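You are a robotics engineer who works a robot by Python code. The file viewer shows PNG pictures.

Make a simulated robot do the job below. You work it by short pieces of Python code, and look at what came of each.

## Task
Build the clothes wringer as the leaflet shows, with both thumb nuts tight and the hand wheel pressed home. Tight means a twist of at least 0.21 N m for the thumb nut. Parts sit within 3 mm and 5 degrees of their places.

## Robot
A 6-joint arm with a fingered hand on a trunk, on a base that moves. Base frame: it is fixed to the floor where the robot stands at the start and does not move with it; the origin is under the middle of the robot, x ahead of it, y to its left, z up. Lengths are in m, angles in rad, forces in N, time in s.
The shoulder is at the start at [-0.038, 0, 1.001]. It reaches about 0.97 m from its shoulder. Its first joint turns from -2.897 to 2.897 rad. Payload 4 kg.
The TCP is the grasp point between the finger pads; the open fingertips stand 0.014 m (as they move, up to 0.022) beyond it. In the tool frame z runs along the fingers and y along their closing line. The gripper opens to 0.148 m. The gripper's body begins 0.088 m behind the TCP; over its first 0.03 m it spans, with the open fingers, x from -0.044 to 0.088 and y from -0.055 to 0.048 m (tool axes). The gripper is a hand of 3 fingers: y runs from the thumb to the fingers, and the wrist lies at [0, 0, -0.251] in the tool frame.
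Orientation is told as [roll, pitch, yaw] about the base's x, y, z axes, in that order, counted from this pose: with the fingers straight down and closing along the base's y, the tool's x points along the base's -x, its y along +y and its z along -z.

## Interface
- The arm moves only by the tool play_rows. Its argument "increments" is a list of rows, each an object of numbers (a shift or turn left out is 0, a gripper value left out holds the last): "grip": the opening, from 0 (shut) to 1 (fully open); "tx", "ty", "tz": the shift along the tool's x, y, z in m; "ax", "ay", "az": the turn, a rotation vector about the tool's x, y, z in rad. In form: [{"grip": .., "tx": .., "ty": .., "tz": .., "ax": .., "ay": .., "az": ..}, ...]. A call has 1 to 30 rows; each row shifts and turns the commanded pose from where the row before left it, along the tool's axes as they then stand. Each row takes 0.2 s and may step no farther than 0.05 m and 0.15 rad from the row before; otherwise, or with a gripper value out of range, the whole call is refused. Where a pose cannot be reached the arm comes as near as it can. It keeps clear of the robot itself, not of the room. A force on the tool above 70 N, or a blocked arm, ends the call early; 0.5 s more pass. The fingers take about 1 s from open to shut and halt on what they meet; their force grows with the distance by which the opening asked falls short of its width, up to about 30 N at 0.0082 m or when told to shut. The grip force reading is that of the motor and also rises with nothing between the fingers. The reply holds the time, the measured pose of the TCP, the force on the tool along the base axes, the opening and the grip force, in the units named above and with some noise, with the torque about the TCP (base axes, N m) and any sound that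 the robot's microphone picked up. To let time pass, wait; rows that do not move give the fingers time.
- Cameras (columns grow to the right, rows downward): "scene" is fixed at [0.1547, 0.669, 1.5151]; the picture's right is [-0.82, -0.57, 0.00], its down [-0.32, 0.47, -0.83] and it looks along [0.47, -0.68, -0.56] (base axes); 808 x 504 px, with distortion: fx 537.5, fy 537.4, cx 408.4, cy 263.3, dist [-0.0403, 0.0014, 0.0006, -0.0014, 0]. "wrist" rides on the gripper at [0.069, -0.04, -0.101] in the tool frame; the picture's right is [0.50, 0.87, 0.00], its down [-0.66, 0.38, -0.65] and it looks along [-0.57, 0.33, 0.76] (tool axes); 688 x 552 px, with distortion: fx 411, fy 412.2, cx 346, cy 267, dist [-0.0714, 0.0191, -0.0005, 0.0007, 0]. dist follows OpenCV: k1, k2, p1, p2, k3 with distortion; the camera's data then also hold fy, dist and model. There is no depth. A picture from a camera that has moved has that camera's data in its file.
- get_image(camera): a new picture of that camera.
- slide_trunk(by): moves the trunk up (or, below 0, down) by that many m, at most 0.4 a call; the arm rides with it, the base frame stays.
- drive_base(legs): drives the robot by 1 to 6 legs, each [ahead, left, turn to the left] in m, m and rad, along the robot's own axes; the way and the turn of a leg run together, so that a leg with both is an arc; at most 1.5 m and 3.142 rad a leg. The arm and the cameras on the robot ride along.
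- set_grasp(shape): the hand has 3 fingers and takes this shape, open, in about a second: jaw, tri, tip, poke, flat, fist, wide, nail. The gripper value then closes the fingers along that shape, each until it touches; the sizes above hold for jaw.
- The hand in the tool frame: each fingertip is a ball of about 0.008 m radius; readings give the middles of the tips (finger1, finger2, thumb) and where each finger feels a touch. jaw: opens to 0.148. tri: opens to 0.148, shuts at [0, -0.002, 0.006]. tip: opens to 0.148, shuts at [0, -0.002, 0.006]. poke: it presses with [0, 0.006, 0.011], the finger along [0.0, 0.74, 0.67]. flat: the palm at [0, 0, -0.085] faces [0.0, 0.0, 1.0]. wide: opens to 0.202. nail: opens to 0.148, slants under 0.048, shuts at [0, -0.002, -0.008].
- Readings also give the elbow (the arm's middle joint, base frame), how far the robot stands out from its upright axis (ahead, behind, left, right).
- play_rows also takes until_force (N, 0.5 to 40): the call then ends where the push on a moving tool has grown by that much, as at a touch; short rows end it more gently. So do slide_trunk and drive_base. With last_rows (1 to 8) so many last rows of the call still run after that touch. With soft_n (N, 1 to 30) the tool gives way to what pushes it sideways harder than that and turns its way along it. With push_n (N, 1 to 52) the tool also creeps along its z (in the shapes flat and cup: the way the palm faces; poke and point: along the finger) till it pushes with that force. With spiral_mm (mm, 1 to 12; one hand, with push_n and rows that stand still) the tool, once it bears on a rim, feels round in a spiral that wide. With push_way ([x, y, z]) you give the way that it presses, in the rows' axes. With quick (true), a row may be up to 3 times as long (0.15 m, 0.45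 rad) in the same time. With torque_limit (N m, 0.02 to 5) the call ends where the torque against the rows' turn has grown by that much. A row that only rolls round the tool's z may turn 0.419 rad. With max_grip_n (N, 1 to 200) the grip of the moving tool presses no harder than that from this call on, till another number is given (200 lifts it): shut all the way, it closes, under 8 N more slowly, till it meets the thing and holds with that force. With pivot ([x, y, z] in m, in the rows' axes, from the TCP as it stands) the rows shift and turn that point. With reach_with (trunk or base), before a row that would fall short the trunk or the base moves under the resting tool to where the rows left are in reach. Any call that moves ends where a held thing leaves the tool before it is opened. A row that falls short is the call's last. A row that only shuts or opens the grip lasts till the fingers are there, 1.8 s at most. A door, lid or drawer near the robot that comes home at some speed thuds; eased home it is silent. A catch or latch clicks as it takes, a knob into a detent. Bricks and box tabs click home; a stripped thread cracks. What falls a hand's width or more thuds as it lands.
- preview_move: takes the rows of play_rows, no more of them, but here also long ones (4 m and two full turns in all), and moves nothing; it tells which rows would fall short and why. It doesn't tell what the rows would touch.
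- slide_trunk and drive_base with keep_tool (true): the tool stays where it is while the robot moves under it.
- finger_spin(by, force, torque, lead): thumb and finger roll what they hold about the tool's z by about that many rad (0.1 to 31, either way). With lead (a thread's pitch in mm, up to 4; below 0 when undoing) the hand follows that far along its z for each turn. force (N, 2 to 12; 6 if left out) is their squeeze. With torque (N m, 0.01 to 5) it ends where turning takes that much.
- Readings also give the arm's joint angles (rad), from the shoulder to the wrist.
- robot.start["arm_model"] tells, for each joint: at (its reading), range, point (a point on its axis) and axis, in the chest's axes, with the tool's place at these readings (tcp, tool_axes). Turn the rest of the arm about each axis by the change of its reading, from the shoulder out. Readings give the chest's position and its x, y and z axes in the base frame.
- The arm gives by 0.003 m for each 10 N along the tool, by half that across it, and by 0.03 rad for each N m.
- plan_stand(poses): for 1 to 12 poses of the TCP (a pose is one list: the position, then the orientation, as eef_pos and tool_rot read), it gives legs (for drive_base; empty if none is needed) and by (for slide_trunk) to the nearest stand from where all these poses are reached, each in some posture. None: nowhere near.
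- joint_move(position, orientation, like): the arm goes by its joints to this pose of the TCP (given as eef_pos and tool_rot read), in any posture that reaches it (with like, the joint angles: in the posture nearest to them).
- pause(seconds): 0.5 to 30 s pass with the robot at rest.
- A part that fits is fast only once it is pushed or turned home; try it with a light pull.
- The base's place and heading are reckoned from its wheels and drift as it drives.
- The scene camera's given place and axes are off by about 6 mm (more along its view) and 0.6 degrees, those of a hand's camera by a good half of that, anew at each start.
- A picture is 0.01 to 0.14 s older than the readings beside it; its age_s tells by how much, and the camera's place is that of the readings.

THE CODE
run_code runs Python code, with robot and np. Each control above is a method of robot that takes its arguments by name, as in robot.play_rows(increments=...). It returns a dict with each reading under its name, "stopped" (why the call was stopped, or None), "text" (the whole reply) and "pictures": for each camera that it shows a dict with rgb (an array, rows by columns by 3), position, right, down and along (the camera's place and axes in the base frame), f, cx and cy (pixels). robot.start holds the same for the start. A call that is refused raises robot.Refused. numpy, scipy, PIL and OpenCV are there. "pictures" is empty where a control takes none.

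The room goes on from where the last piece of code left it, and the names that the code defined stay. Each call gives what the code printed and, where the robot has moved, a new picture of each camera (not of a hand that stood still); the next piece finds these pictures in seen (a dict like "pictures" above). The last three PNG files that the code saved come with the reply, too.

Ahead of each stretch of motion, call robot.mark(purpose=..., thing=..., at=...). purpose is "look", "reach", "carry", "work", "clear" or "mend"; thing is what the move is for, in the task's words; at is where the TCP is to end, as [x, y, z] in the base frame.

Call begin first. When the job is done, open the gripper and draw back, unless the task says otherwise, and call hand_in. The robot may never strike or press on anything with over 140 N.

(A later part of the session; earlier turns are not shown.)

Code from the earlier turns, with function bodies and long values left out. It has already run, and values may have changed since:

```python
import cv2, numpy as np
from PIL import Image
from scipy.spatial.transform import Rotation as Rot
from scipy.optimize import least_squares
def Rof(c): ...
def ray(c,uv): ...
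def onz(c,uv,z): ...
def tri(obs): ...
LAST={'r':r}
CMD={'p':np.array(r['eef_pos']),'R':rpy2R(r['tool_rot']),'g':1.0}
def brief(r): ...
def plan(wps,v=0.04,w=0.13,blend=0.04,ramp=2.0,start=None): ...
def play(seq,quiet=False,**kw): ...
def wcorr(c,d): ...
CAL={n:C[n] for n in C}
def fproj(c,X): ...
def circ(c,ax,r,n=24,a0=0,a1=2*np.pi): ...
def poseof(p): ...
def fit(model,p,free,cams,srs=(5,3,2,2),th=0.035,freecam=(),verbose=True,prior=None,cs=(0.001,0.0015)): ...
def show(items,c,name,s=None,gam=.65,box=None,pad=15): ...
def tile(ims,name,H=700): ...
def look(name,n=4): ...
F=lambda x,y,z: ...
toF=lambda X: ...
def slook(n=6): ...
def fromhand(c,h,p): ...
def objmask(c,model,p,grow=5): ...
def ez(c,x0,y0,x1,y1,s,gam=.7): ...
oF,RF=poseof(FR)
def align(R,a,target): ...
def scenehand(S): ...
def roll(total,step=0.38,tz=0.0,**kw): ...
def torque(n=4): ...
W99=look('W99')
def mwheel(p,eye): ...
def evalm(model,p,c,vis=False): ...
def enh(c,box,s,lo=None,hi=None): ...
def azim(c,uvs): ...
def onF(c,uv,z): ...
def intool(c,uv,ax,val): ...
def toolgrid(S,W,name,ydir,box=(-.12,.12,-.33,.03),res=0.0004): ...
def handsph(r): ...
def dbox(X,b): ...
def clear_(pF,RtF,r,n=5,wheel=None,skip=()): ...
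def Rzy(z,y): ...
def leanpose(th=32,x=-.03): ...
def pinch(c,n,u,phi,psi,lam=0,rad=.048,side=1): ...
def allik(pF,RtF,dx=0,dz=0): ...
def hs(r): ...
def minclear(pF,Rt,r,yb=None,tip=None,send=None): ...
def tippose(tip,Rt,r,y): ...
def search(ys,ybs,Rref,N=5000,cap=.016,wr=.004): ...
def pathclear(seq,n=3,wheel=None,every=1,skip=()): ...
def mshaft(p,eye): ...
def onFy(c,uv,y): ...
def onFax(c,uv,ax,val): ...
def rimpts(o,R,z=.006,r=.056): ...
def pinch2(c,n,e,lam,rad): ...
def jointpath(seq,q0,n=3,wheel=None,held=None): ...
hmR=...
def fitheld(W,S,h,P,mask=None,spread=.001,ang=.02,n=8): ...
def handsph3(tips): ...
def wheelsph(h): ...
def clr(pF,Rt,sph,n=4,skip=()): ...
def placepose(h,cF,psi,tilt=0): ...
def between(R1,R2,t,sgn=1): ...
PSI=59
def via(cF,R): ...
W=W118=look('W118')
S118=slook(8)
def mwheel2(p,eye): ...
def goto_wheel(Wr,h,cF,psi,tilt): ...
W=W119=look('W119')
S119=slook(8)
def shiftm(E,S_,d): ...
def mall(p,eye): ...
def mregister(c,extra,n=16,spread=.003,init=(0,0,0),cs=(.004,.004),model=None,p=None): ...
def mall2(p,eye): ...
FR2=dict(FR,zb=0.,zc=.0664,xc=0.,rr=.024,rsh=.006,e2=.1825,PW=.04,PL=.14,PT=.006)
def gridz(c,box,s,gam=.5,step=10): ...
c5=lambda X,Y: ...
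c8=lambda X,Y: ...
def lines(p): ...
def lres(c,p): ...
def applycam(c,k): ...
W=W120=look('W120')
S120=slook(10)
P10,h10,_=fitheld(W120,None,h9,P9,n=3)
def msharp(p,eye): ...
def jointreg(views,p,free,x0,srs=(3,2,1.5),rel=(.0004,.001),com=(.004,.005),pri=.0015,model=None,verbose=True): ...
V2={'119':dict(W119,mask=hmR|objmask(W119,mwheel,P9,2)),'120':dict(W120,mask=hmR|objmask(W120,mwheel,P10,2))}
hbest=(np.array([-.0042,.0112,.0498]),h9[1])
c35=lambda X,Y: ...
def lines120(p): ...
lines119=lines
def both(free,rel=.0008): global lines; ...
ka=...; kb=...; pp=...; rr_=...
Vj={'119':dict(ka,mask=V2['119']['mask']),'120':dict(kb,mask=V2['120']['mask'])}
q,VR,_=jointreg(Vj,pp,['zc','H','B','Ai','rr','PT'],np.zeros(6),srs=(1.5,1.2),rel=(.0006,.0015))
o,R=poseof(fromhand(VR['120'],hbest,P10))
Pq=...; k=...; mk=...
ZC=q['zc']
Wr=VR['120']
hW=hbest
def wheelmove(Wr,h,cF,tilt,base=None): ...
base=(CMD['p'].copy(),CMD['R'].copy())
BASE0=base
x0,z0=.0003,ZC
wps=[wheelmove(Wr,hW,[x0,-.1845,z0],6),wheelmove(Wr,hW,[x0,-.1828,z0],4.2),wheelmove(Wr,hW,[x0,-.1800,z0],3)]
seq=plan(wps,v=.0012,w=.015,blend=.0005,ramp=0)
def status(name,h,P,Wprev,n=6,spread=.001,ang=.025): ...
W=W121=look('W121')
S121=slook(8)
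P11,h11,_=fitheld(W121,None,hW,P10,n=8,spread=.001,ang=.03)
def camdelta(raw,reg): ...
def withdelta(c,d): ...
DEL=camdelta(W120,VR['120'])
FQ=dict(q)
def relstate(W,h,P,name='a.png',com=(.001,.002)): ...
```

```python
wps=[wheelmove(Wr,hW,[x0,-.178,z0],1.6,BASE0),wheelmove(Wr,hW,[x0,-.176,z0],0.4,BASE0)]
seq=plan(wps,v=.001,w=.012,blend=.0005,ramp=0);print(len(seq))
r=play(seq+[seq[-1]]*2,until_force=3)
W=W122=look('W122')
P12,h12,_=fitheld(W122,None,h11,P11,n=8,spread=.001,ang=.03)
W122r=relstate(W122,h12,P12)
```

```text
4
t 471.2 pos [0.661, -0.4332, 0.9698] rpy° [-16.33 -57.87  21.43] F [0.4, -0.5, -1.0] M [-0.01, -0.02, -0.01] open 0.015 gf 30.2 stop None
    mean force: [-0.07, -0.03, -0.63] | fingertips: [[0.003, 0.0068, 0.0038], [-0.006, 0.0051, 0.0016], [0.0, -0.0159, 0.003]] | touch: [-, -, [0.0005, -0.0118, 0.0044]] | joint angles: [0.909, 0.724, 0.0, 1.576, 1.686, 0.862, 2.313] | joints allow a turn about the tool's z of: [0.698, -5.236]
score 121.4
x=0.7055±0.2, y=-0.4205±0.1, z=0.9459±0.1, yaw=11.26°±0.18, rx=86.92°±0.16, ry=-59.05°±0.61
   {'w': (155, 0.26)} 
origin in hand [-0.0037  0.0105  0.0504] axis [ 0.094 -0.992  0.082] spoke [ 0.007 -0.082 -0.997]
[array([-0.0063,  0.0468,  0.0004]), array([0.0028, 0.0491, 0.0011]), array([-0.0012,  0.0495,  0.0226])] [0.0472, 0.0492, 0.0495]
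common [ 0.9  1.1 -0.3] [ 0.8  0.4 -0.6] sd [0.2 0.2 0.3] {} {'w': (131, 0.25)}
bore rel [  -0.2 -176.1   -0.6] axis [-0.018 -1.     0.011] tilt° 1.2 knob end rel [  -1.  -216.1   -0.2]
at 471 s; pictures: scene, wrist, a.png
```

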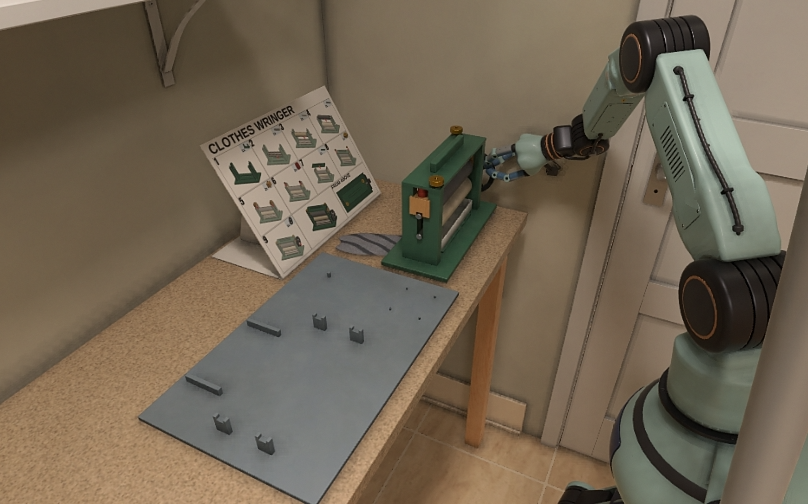

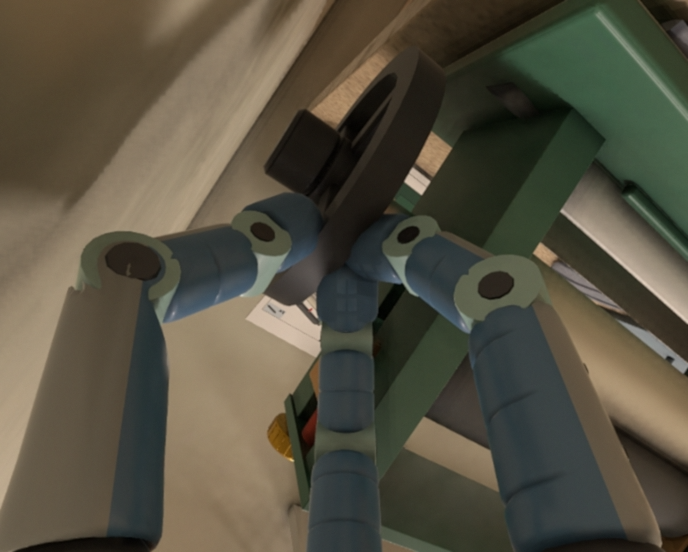

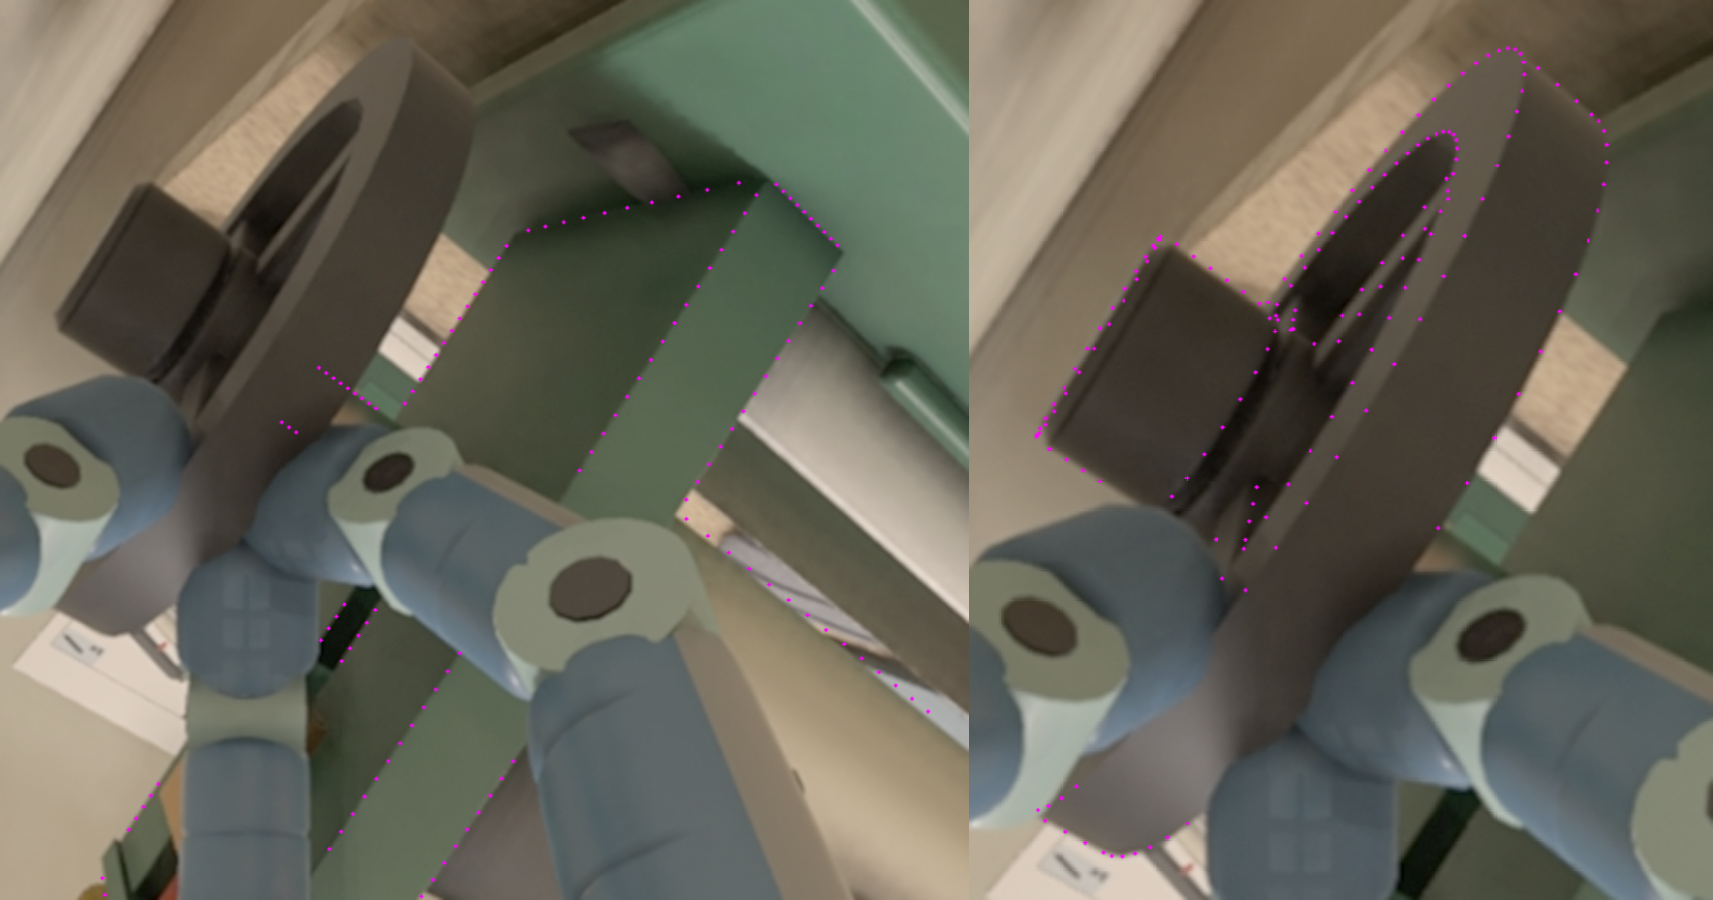

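```python
wps=[wheelmove(Wr,hW,[x0,-.173,z0+.0004],-.6,BASE0),wheelmove(Wr,hW,[x0,-.158,z0+.0004],-.8,BASE0)]
seq=plan(wps,v=.0016,w=.012,blend=.0005,ramp=0);print(len(seq))
r=play(seq+[seq[-1]]*2,until_force=5)
W=W123=look('W123');S123=slook(8)
P13,h13,_=fitheld(W123,None,h12,P12,n=10,spread=.0015,ang=.04)
W123r=relstate(W123,h13,P13)
```

```text
11
t 473.8 pos [0.6599, -0.4221, 0.97] rpy° [-15.07 -58.33  21.14] F [0.4, -2.3, -0.5] M [0.0, 0.0, -0.03] open 0.0154 gf 29.9 stop stopped in row 10: the force on the tool changed by as much as was asked; the commanded pose now lies on the row's line, as far along as the tool got
    fingertips: [[0.0023, 0.005, 0.0036], [-0.0064, 0.0043, 0.0026], [-0.0004, -0.0172, 0.0039]] | touch: [-, -, [0.0009, -0.0122, 0.0036]] | joint angles: [0.904, 0.712, 0.0, 1.6, 1.684, 0.876, 2.309] | joints allow a turn about the tool's z of: [0.698, -5.236] | heard: snap | stopped in row 10: the force on the tool changed by as much as was asked; the commanded pose now lies on the row's line, as far along as the tool got
score 124.0
x=0.7033±0.2, y=-0.4086±0.1, z=0.9459±0.1, yaw=10.97°±0.15, rx=88.39°±0.14, ry=-58.62°±0.70
   {'w': (154, 0.27)} 
origin in hand [-0.0028  0.0101  0.0505] axis [ 0.094 -0.992  0.082] spoke [-0.004 -0.083 -0.997]
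[array([-0.0051,  0.0471,  0.0017]), array([0.0036, 0.0482, 0.0015]), array([-0.0004,  0.0487,  0.0235])] [0.0474, 0.0484, 0.0487]
common [ 0.7 -0.   0. ] [ 0.3 -0.8  1.5] sd [0.2 0.2 0.3] {} {'w': (136, 0.26)}
bore rel [  -0.7 -164.7    0. ] axis [ 0.001 -1.    -0.002] tilt° 0.1 knob end rel [  -0.6 -204.7   -0. ]
at 474 s; pictures: scene, wrist, a.png
```

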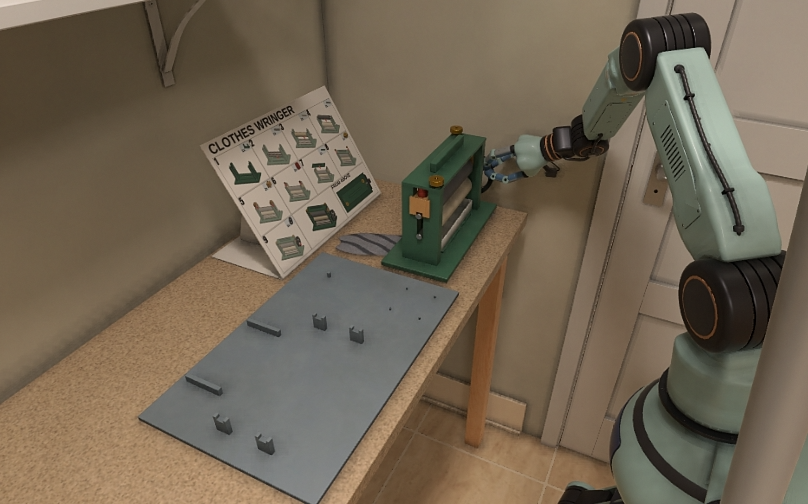

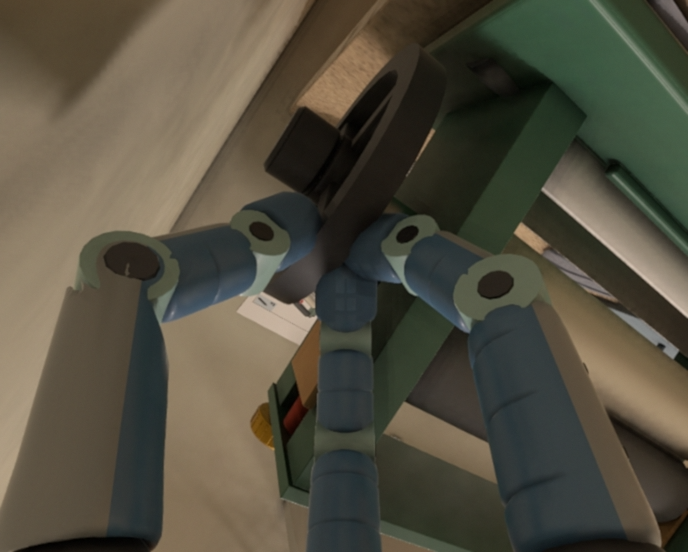

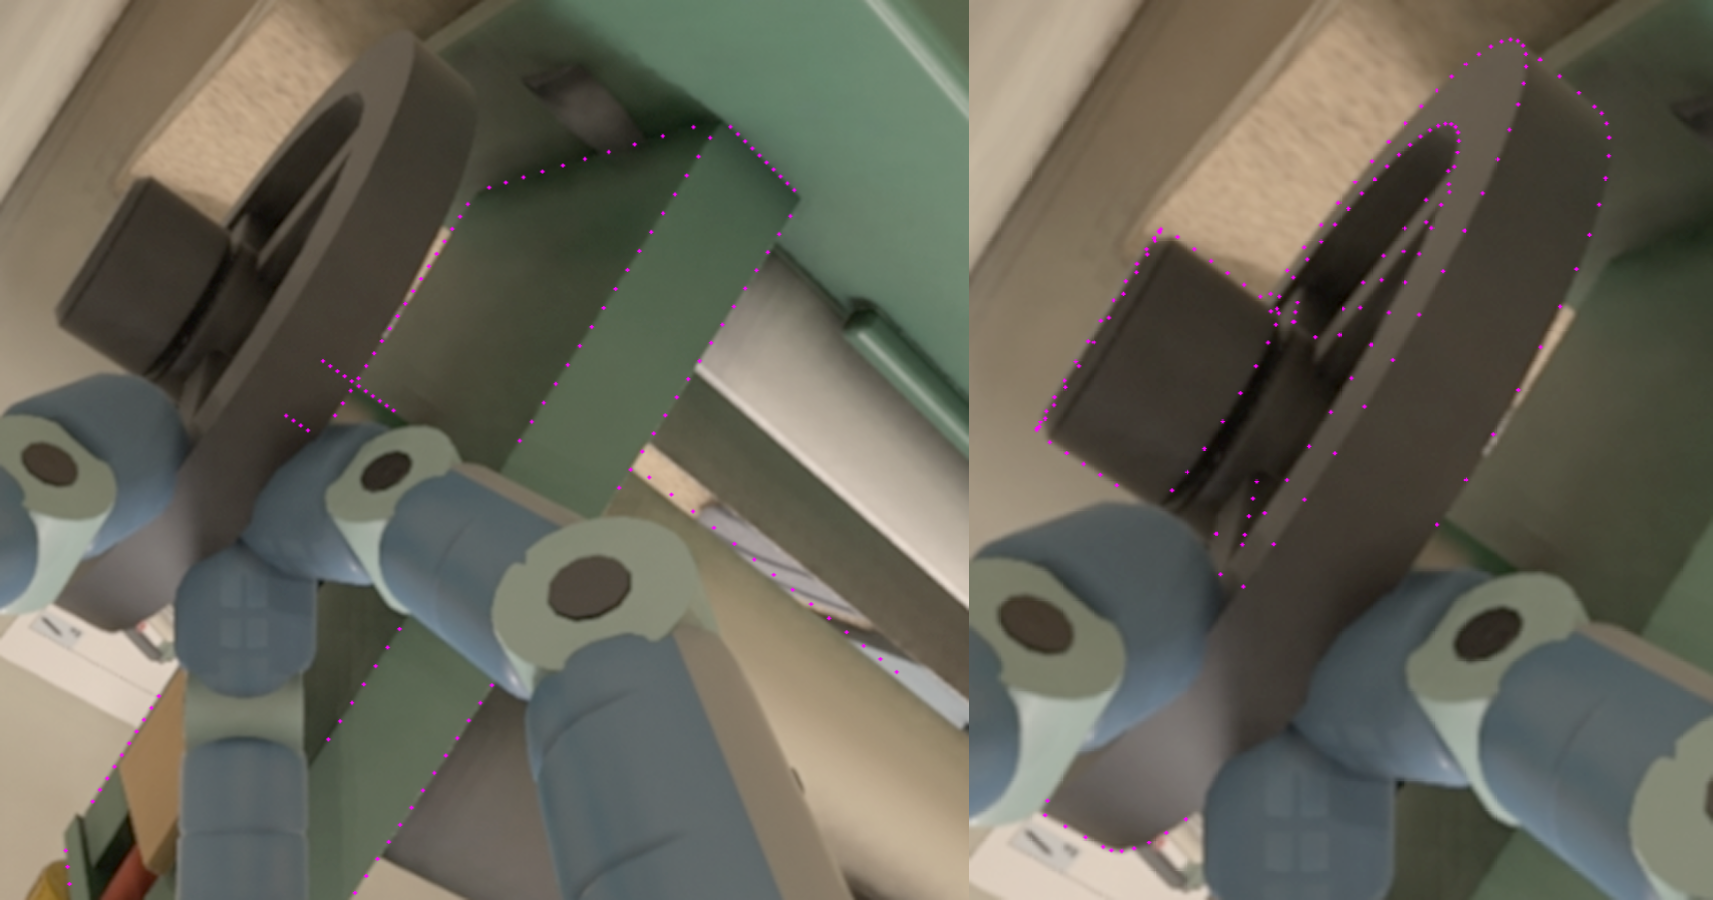

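```python
seq=plan([(CMD['p']+RF@[0,.012,0],None,None)],v=.001,ramp=0)
r=play(seq,until_force=13)
r=robot.pause(seconds=.6);LAST['r']=r;brief(r)
W=W124=look('W124');S124=slook(8)
P14,h14,_=fitheld(W124,None,h13,P13,n=14,spread=.002,ang=.04)
W124r=relstate(W124,h14,P14)
tile([ez(S121,400,180,450,240,12,.6),ez(S124,400,180,450,240,12,.6)],'b.png')
```

```text
t 477.1 pos [0.6601, -0.4174, 0.9703] rpy° [-15.18 -58.33  20.68] F [0.8, -6.6, -2.3] M [-0.01, 0.03, -0.07] open 0.0164 gf 30.0 stop stopped in row 13: the force on the tool changed by as much as was asked; the commanded pose now lies on the row's line, as far along as the tool got
    fingertips: [[0.003, 0.0025, 0.0041], [-0.0056, 0.002, 0.0015], [0.0003, -0.0195, 0.0056]] | touch: [-, -, [-0.0004, -0.0142, 0.0044]] | joint angles: [0.897, 0.696, 0.0, 1.63, 1.712, 0.864, 2.286] | joints allow a turn about the tool's z of: [0.698, -5.236] | stopped in row 13: the force on the tool changed by as much as was asked; the commanded pose now lies on the row's line, as far along as the tool got
t 477.7 pos [0.66, -0.4175, 0.9701] rpy° [-15.18 -58.27  21.03] F [1.3, -7.1, -0.2] M [0.02, 0.04, -0.04] open 0.0164 gf 30.1 stop None
    mean force: [1.06, -6.39, -1.3] | fingertips: [[0.003, 0.0025, 0.0041], [-0.0056, 0.002, 0.0015], [0.0003, -0.0195, 0.0056]] | touch: [-, -, [-0.0004, -0.0141, 0.0032]] | joint angles: [0.897, 0.7, 0.0, 1.627, 1.705, 0.867, 2.288]
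score 128.7
x=0.7020±0.2, y=-0.4069±0.1, z=0.9467±0.1, yaw=10.72°±0.15, rx=88.57°±0.13, ry=-59.59°±0.69
   {'w': (149, 0.16)} 
origin in hand [-0.0026  0.0077  0.0486] axis [ 0.093 -0.992  0.087] spoke [ 0.014 -0.086 -0.996]
[array([-0.0048,  0.0449,  0.0018]), array([0.0038, 0.0474, 0.0013]), array([-0.    ,  0.0452,  0.0235])] [0.0451, 0.0475, 0.0452]
common [ 0.5  1.  -0.3] [-0.3 -0.6  0. ] sd [0.1 0.2 0.3] {} {'w': (150, 0.32)}
bore rel [  -1.9 -162.1    0.5] axis [-0.002 -1.    -0.003] tilt° 0.2 knob end rel [  -1.9 -202.1    0.4]
at 478 s; pictures: scene, wrist, a.png, b.png
```

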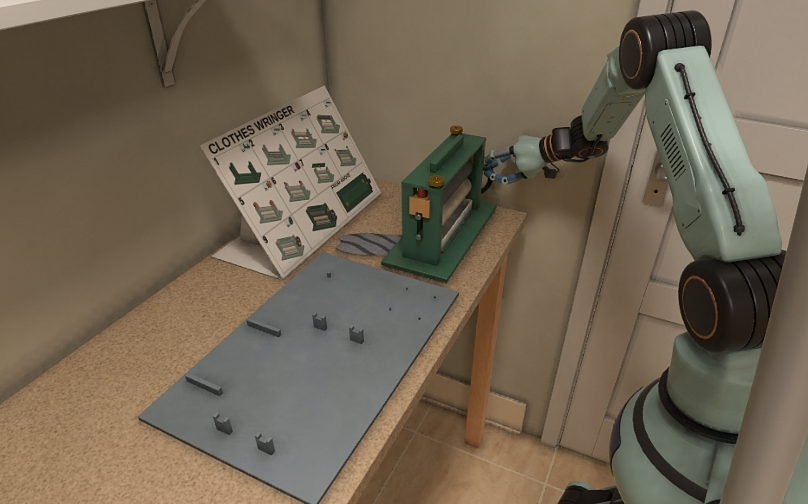

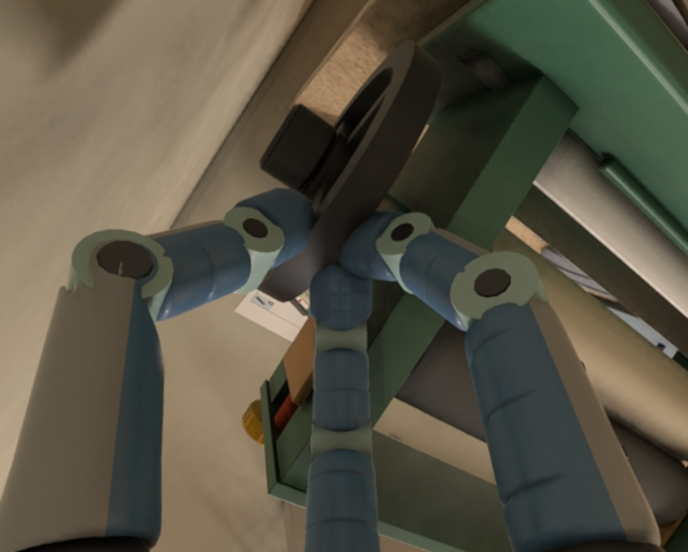

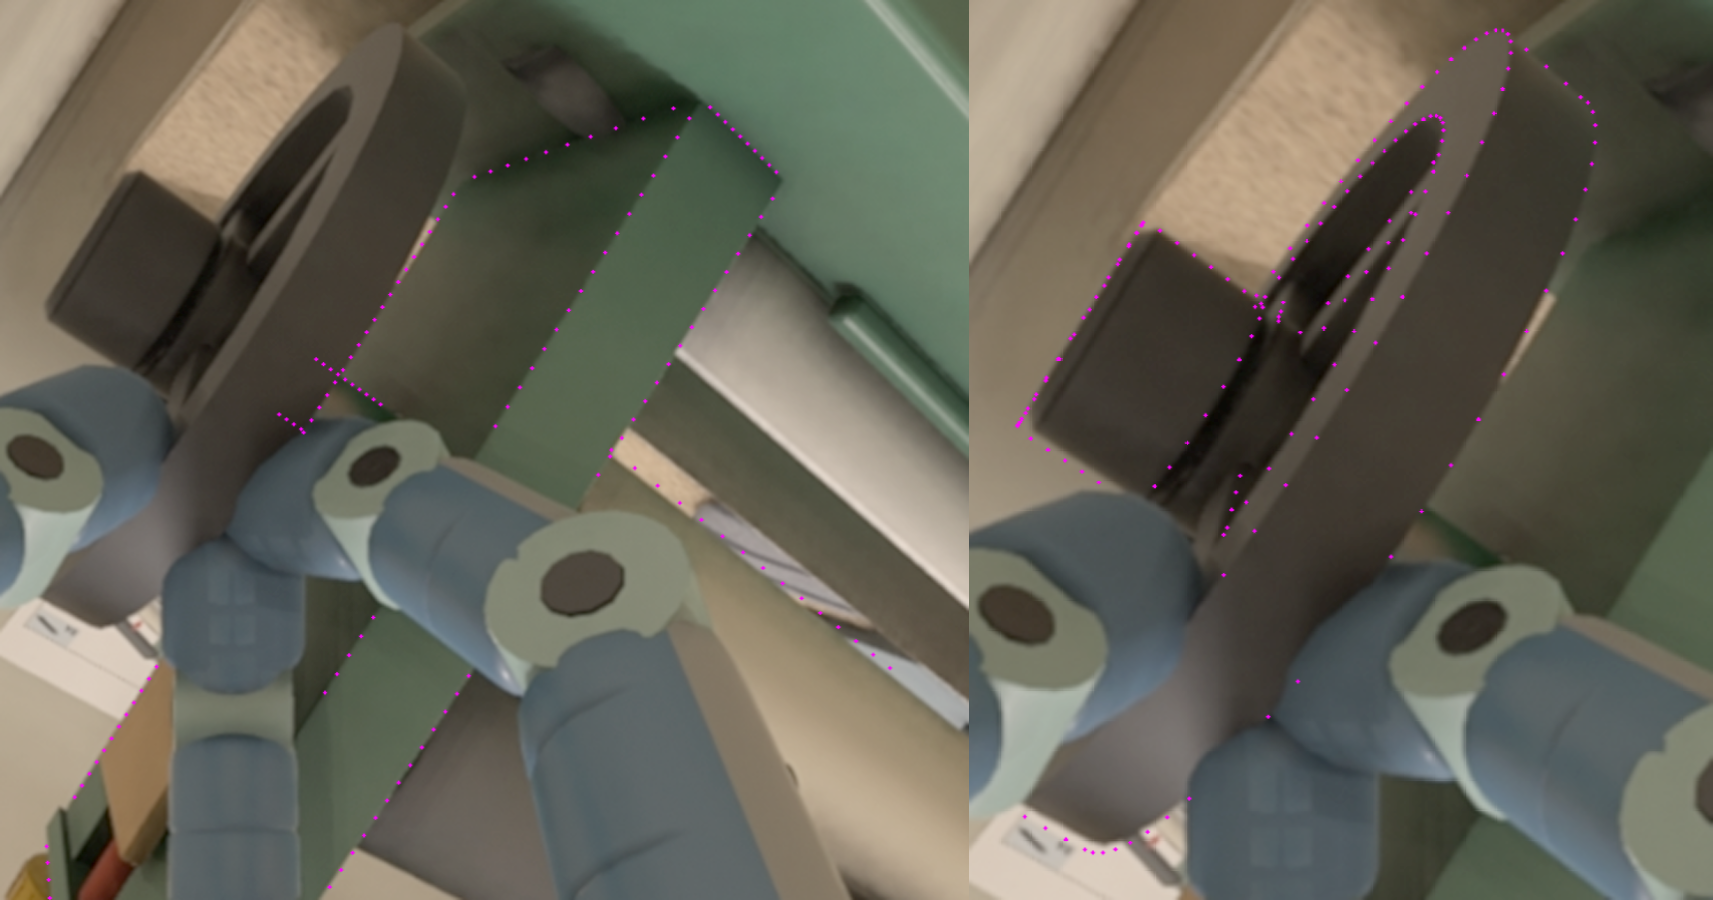

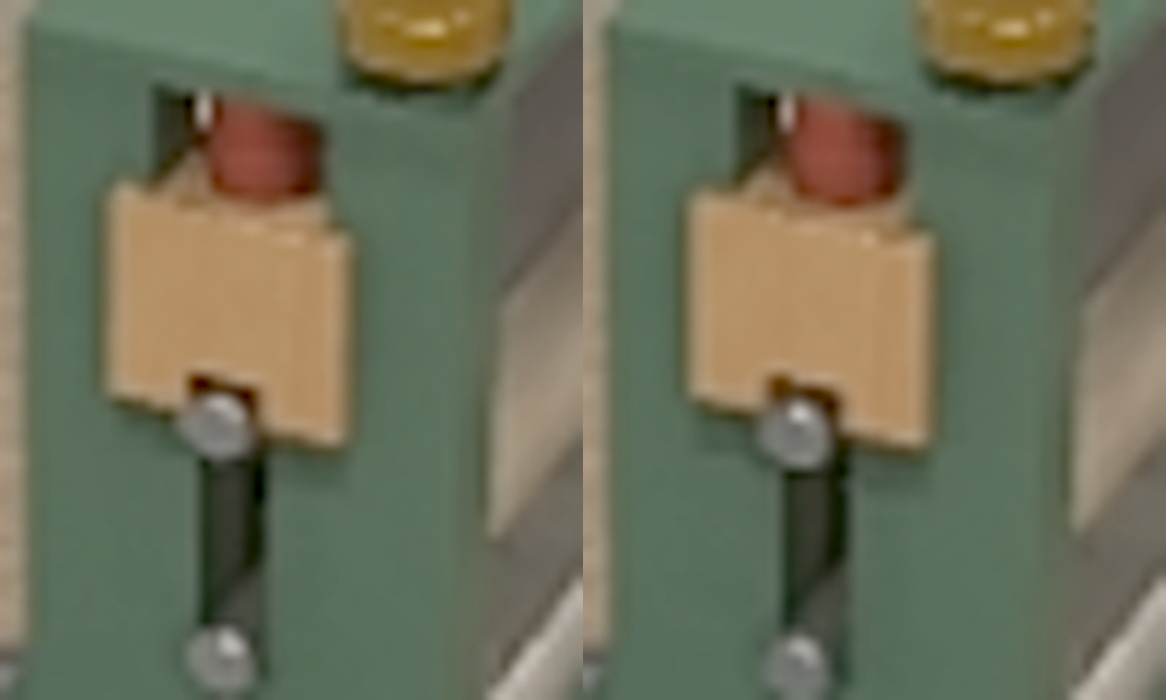

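```python
def mends(p,eye):
    return [circ((0,p['ec'],p['zc']),(0,1,0),.0055,20),circ((0,p['eg'],p['zc']+.048),(0,1,0),.0055,20)],[]
def shiftof(Sa,Sb,box):
    x0,y0,x1,y1=box;g=lambda S_:cv2.resize(S_['rgb'][y0-6:y1+6,x0-6:x1+6].astype(np.float32),None,fx=10,fy=10,interpolation=cv2.INTER_CUBIC)
    A,B=g(Sa),g(Sb);T=A[60:-60,60:-60];m_=cv2.matchTemplate(B,T,cv2.TM_CCOEFF_NORMED);j,i=np.unravel_index(m_.argmax(),m_.shape);return np.array([i-60,j-60])/10
for nm,Sx in(('123',S123),('124',S124)):
    for lab,z in(('cream',.0664),('grey',.1144)):
        uv=fproj(S121,np.array([F(0,.143,z),F(0,.144,z)]));d=uv[1]-uv[0];u,v=uv[0].round().astype(int)
        s=shiftof(S121,Sx,(u-3,v-3,u+3,v+3));print(nm,lab,s,'mm',round(s@d/(d@d),1))
ims=[ez(W118,370,40,640,380,3.2,.7),ez(W119,380,150,470,240,10,.7),ez(W99,440,180,688,552,2.9,.7)]
tile(ims,'a.png',900)
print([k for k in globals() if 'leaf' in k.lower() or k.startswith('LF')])
```

```text
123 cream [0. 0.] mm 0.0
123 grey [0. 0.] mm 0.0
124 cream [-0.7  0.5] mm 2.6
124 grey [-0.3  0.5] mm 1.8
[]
at 478 s; pictures: none, as the robot has not moved
```

View a.png

```text
The path a.png is not an absolute path, it should start with `/`. Maybe you meant /a.png?
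```

```python
print(__import__('os').getcwd())
# leaflet plane from the scene + wrist views: bottom edge known
cand=[]
Xc=None
o,d=ray(S124,(356,192))
pl0=np.array([.861,.085,.865]);pl1=np.array([.922,-.33,.865])
Xl,res=tri([(S119,(368.5,179.5)),(W119,(427,193))]);print(Xl,res)
for n,c in CAL.items():
    if not n.startswith('W'): continue
    v=Xl-c['position'];z=v@np.array(c['along'])
    if z<.05: continue
    u_,v_=fproj(c,np.array([Xl]))[0]
    if 20<u_<668 and 20<v_<532 and z/np.linalg.norm(v)>.65: cand.append((np.linalg.norm(v),n,u_,v_))
cand.sort();print([(round(a,2),b) for a,b,_,_ in cand[:30]])
ims=[]
for a,n,u_,v_ in cand[:24]:
    im=cv2.getRectSubPix(CAL[n]['rgb'],(130,130),(float(u_),float(v_)));im=cv2.resize(im,(300,300),interpolation=cv2.INTER_CUBIC);cv2.putText(im,n,(5,20),0,.6,(255,255,0),2);ims.append(im)
while len(ims)%6: ims.append(np.zeros_like(ims[0]))
Image.fromarray(np.vstack([np.hstack(ims[i:i+6]) for i in range(0,len(ims),6)])).save('c.png')
```

```text
/workdir/runs/start0
[ 0.9369 -0.303   0.908 ] [array([0.2, 1.5]), array([-3.2,  1.8])]
[(np.float64(0.35), 'W41'), (np.float64(0.35), 'W18'), (np.float64(0.35), 'W42'), (np.float64(0.35), 'W43'), (np.float64(0.35), 'W40'), (np.float64(0.35), 'W39'), (np.float64(0.36), 'W11'), (np.float64(0.36), 'W10'), (np.float64(0.37), 'W24'), (np.float64(0.37), 'W9'), (np.float64(0.37), 'W17'), (np.float64(0.37), 'W23'), (np.float64(0.38), 'W70'), (np.float64(0.38), 'W69'), (np.float64(0.38), 'W71'), (np.float64(0.38), 'W68'), (np.float64(0.39), 'W67'), (np.float64(0.39), 'W66'), (np.float64(0.4), 'W99'), (np.float64(0.4), 'W38'), (np.float64(0.4), 'W94'), (np.float64(0.4), 'W28'), (np.float64(0.4), 'W29'), (np.float64(0.4), 'W30'), (np.float64(0.4), 'W65'), (np.float64(0.41), 'W93'), (np.float64(0.41), 'W16'),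 (np.float64(0.42), 'W22'), (np.float64(0.42), 'W12'), (np.float64(0.42), 'W92')]
at 478 s; pictures: c.png
```

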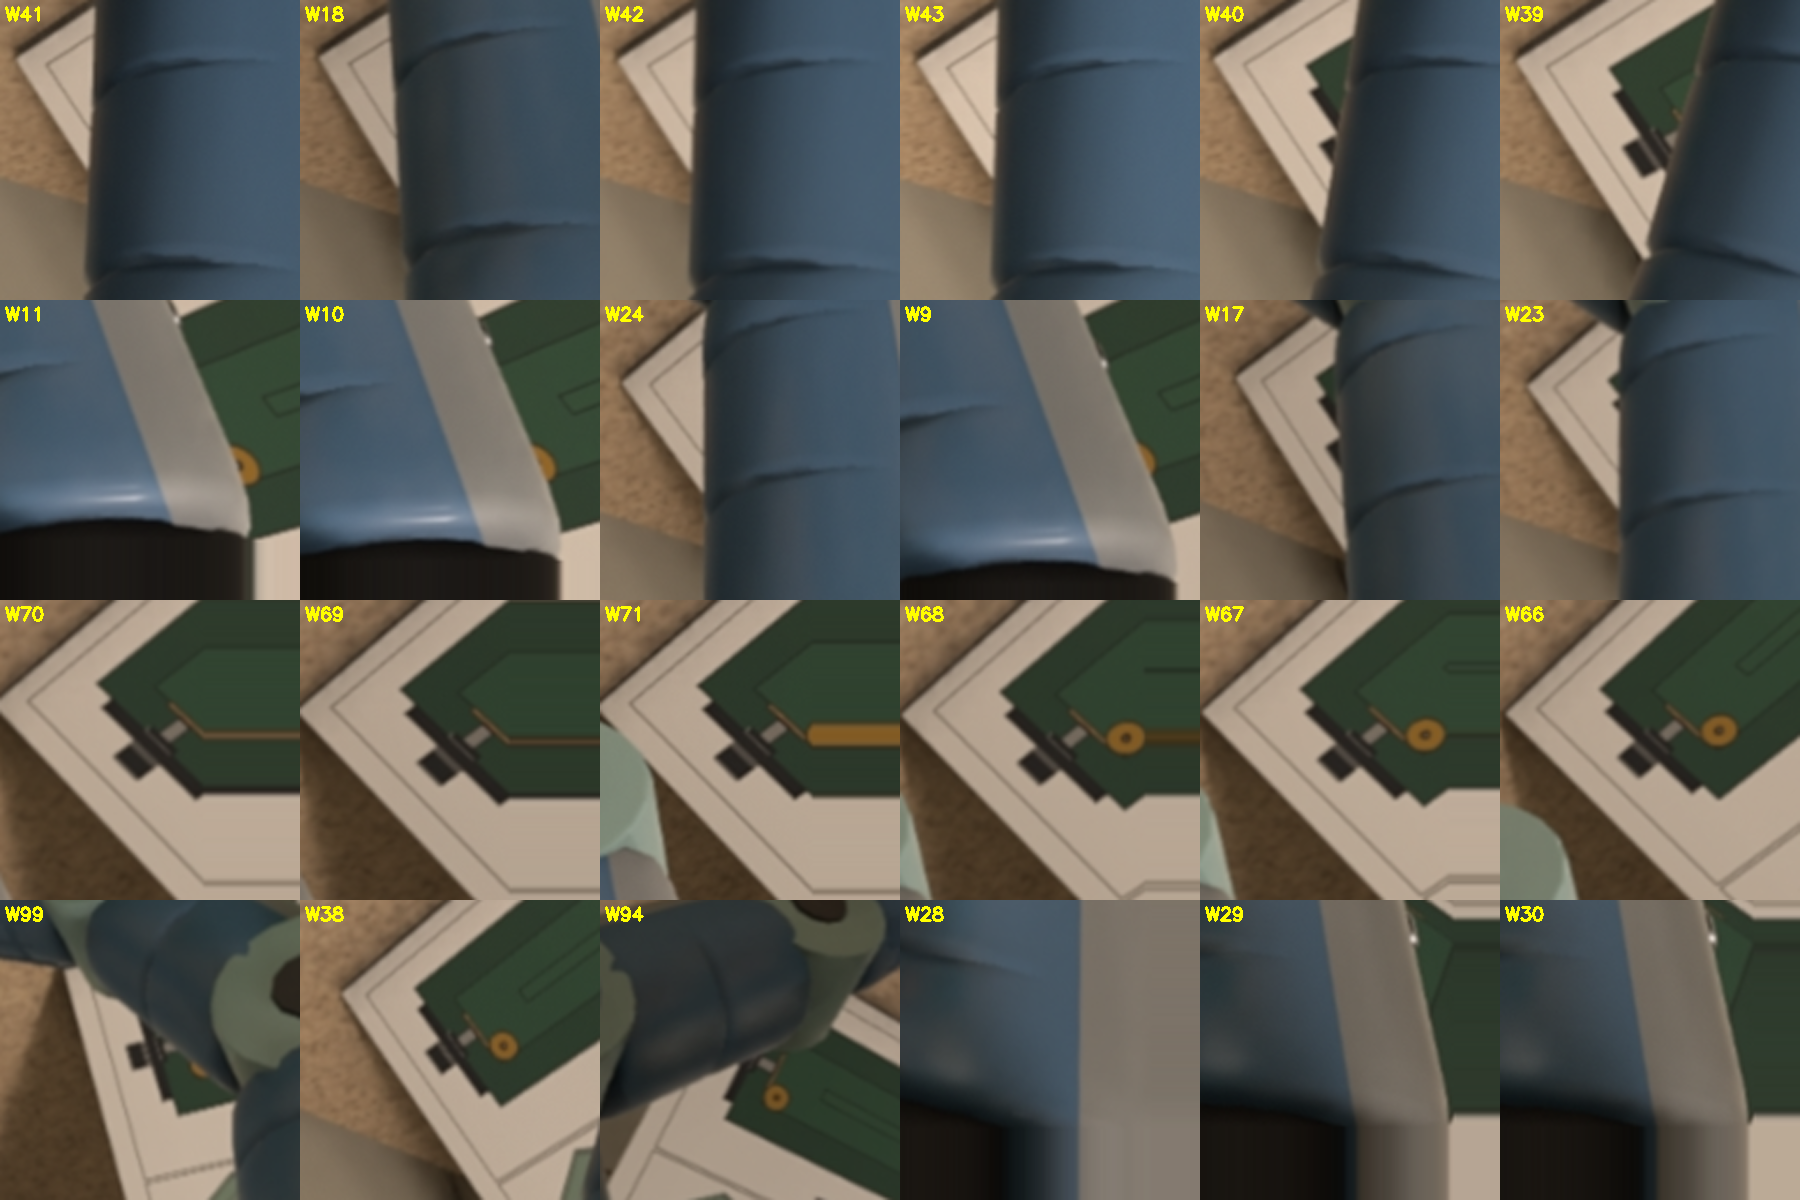

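```python
cd={n:(u_,v_) for a,n,u_,v_ in cand}
def pk(n,X,Y,col,row): u_,v_=cd[n];return (CAL[n],(u_+((X-300*col)+.5)*130/300-65,v_+((Y-300*row)+.5)*130/300-65))
nut,res=tri([pk('W66',1719,731,5,2),pk('W38',504,1046,1,3),pk('W94',776,1098,2,3),pk('W68',1127,738,3,2),(W119,(220+636.5/3-.5,633.5/3-.5))]);print(nut,res)
cor,res=tri([pk('W66',1505,714,5,2),pk('W38',343,993,1,3),pk('W39',1516,60,5,0),pk('W68',900,711,3,2),(W120,c35(569,618))]);print(cor,res)
top,res=tri([(S124,(325,86)),(W120,c35(35,1184)),(W119,(220+188/3,943/3))]);print(top,res)
bl=onz(S124,(282,277),cor[2]);print(bl)
ex=(cor-bl)/np.linalg.norm(cor-bl);ey=top-cor;ey-=ex*(ey@ex);ey/=np.linalg.norm(ey);print(ex,ey,(nut-cor)@np.cross(ex,ey))
def rect(c,res=.0001):
    a,b=np.meshgrid(np.arange(-.06,.03,res),np.arange(.022,-.05,-res));X=nut+a[...,None]*ex+b[...,None]*ey
    uv=fproj(c,X.reshape(-1,3)).reshape(*a.shape,2).astype(np.float32);return cv2.remap(c['rgb'],uv[...,0],uv[...,1],cv2.INTER_CUBIC)
RI={n:rect(CAL[n]) for n in('W66','W38','W68','W119')}
Image.fromarray((255*(np.vstack([np.hstack([RI['W66'],RI['W38']]),np.hstack([RI['W68'],RI['W119']])])/255.)**.55).astype(np.uint8)).save('c.png')
```

```text
[ 0.9417 -0.2836  0.9157] [array([1. , 0.5]), array([ 1.1, -0.5]), array([-0.1, -1.8]), array([-0.2, -2. ]), array([-1.8,  0.6])]
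[ 0.9194 -0.3303  0.8682] [array([ 0.9, -0.3]), array([ 0. , -0.5]), array([-1., -1.]), array([ 0.3, -0.9]), array([-2.2,  0.1])]
[ 1.065  -0.3071  1.1269] [array([ 0., -0.]), array([-0.3, -0.3]), array([0.4, 0.2])]
[0.8627 0.083  0.8682]
[ 0.1358 -0.9907  0.    ] [0.4907 0.0673 0.8687] -0.0011318098811605422
at 478 s; pictures: c.png
```

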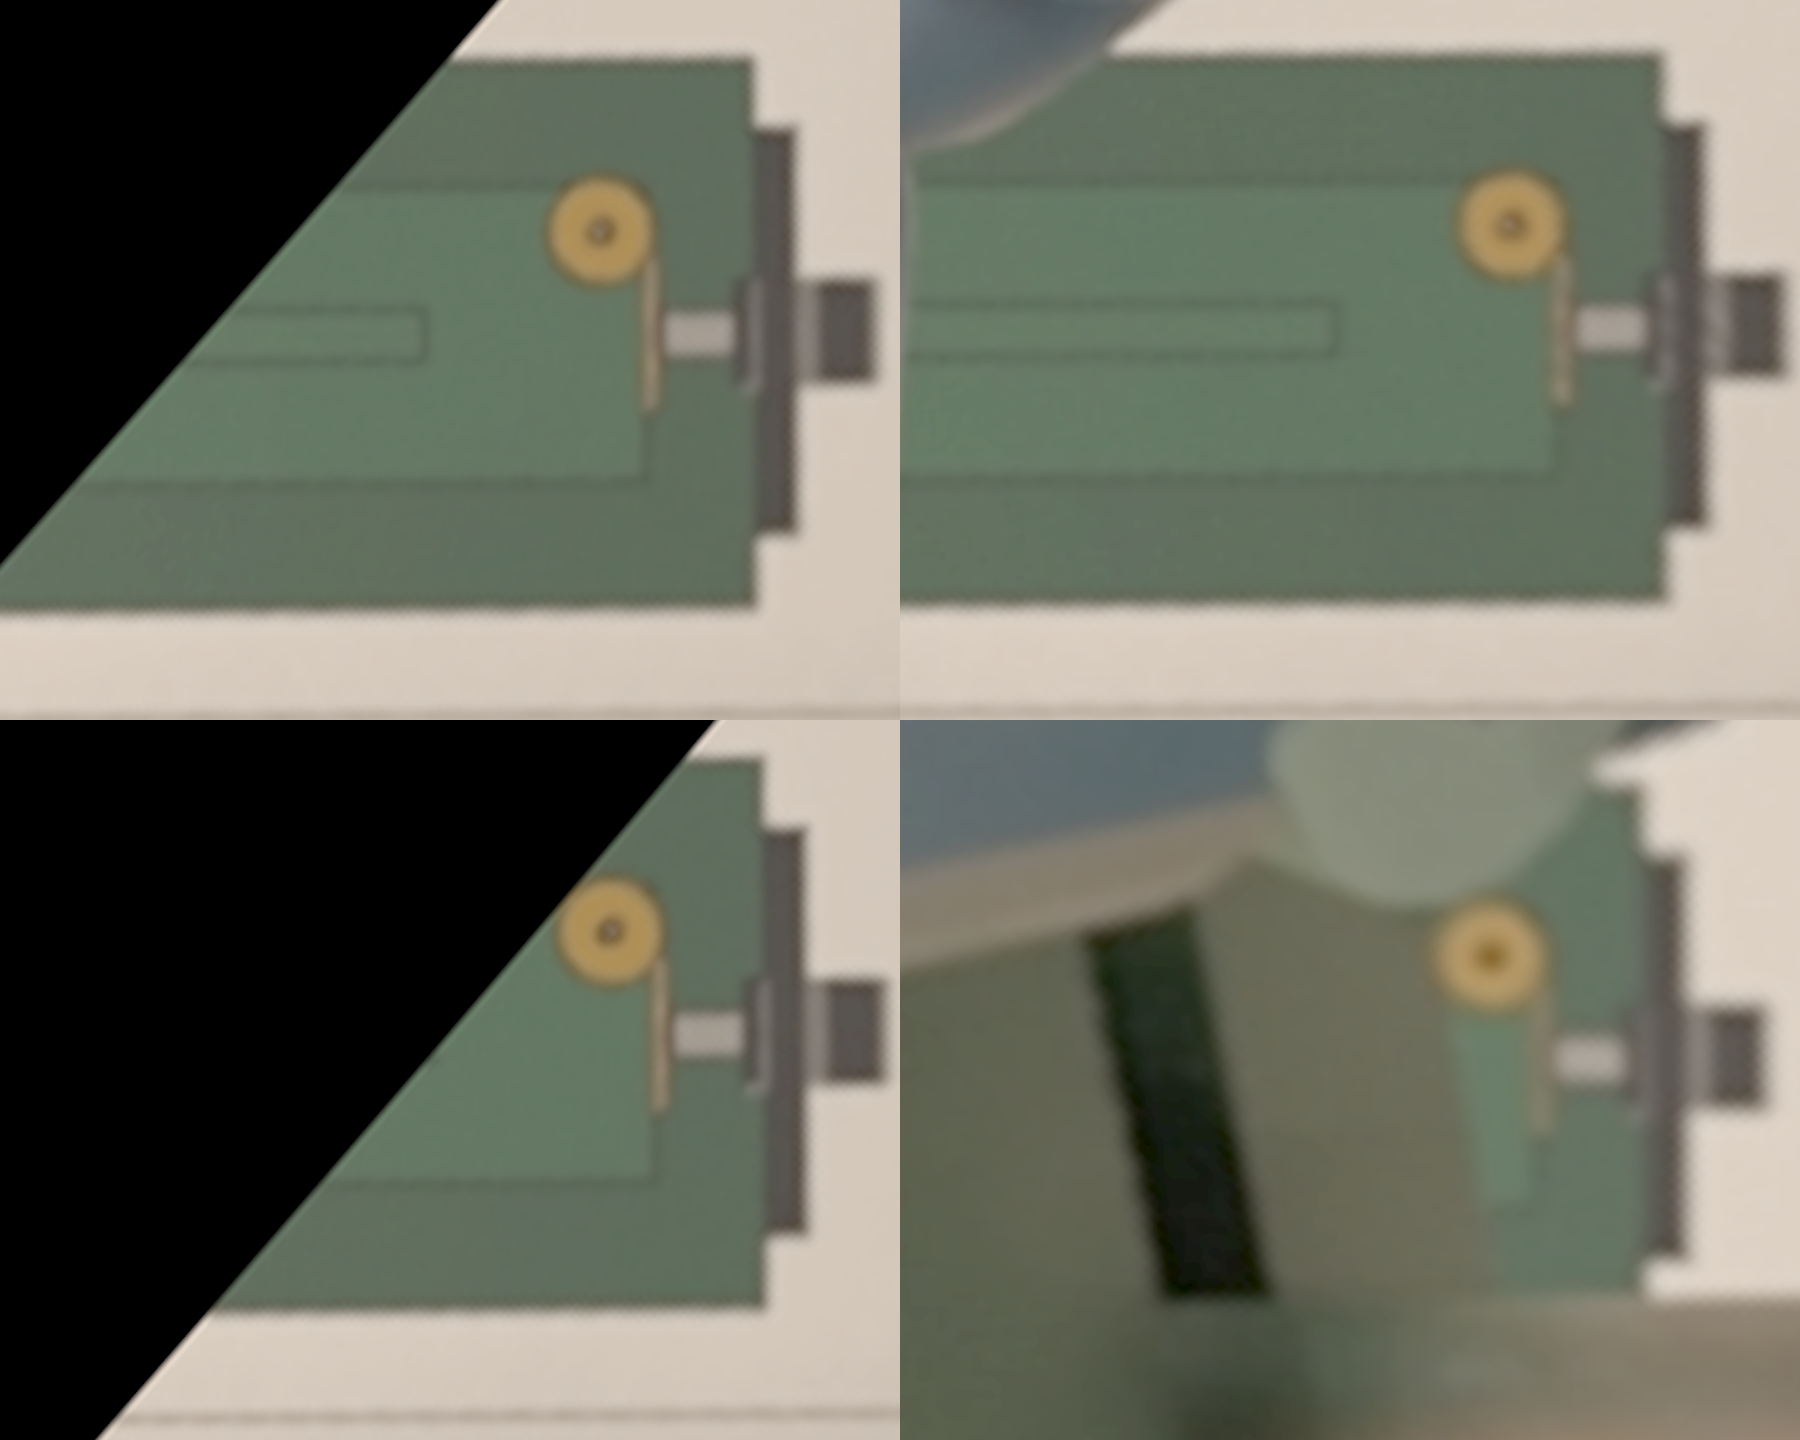

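```python
def rollshift(Sx):
    out=[]
    for lab,z in(('cream',.0664),('grey',.1144)):
        uv=fproj(S121,np.array([F(0,.143,z),F(0,.144,z)]));d=uv[1]-uv[0];u,v=uv[0].round().astype(int)
        s=shiftof(S121,Sx,(u-3,v-3,u+3,v+3));out.append((lab,s.tolist(),round(float(s@d/(d@d)),1)))
    print(out)
robot.mark(purpose='work',thing='hand wheel: light pull to try it and centre the rollers',at=(CMD['p']+RF@[0,-.009,0]).tolist())
seq=plan([(CMD['p']+RF@[0,-.0085,0],None,None)],v=.0012,ramp=0)
r=play(seq+[seq[-1]]*3)
W=W125=look('W125');S125=slook(10);rollshift(S125)
P15,h15,_=fitheld(W125,None,h13,P13,n=16,spread=.002,ang=.03)
W125r=relstate(W125,h15,P15)
```

```text
t 479.9 pos [0.6607, -0.4203, 0.9715] rpy° [-15.07 -58.27  21.31] F [-2.0, 6.8, -1.3] M [-0.01, 0.01, 0.02] open 0.016 gf 30.0 stop None
    mean force: [-3.35, 7.01, -0.69] | fingertips: [[0.0029, 0.0059, 0.0047], [-0.0058, 0.0041, 0.0021], [-0.0004, -0.0164, 0.0039]] | touch: [-, -, [0.0002, -0.012, 0.0047]] | joint angles: [0.902, 0.712, 0.0, 1.602, 1.686, 0.876, 2.307] | joints allow a turn about the tool's z of: [0.698, -5.236]
[('cream', [-0.6, 0.5], 2.4), ('grey', [-0.3, 0.4], 1.6)]
score 125.4
x=0.7032±0.2, y=-0.4066±0.1, z=0.9466±0.1, yaw=11.03°±0.15, rx=88.26°±0.13, ry=-58.51°±0.62
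   {'w': (160, 0.28)} 
origin in hand [-0.0026  0.0106  0.0503] axis [ 0.095 -0.992  0.08 ] spoke [-0.006 -0.081 -0.997]
[array([-0.0057,  0.0458,  0.0015]), array([0.0031, 0.0485, 0.0023]), array([-0.0003,  0.0484,  0.0233])] [0.0461, 0.0486, 0.0484]
common [ 0.6  0.7 -0.5] [1.1 0.5 2.1] sd [0.2 0.2 0.4] {} {'w': (118, 0.2)}
bore rel [  -0.7 -162.     0.2] axis [ 0.001 -1.    -0.002] tilt° 0.1 knob end rel [  -0.6 -202.     0.1]
at 480 s; pictures: scene, wrist, a.png
```

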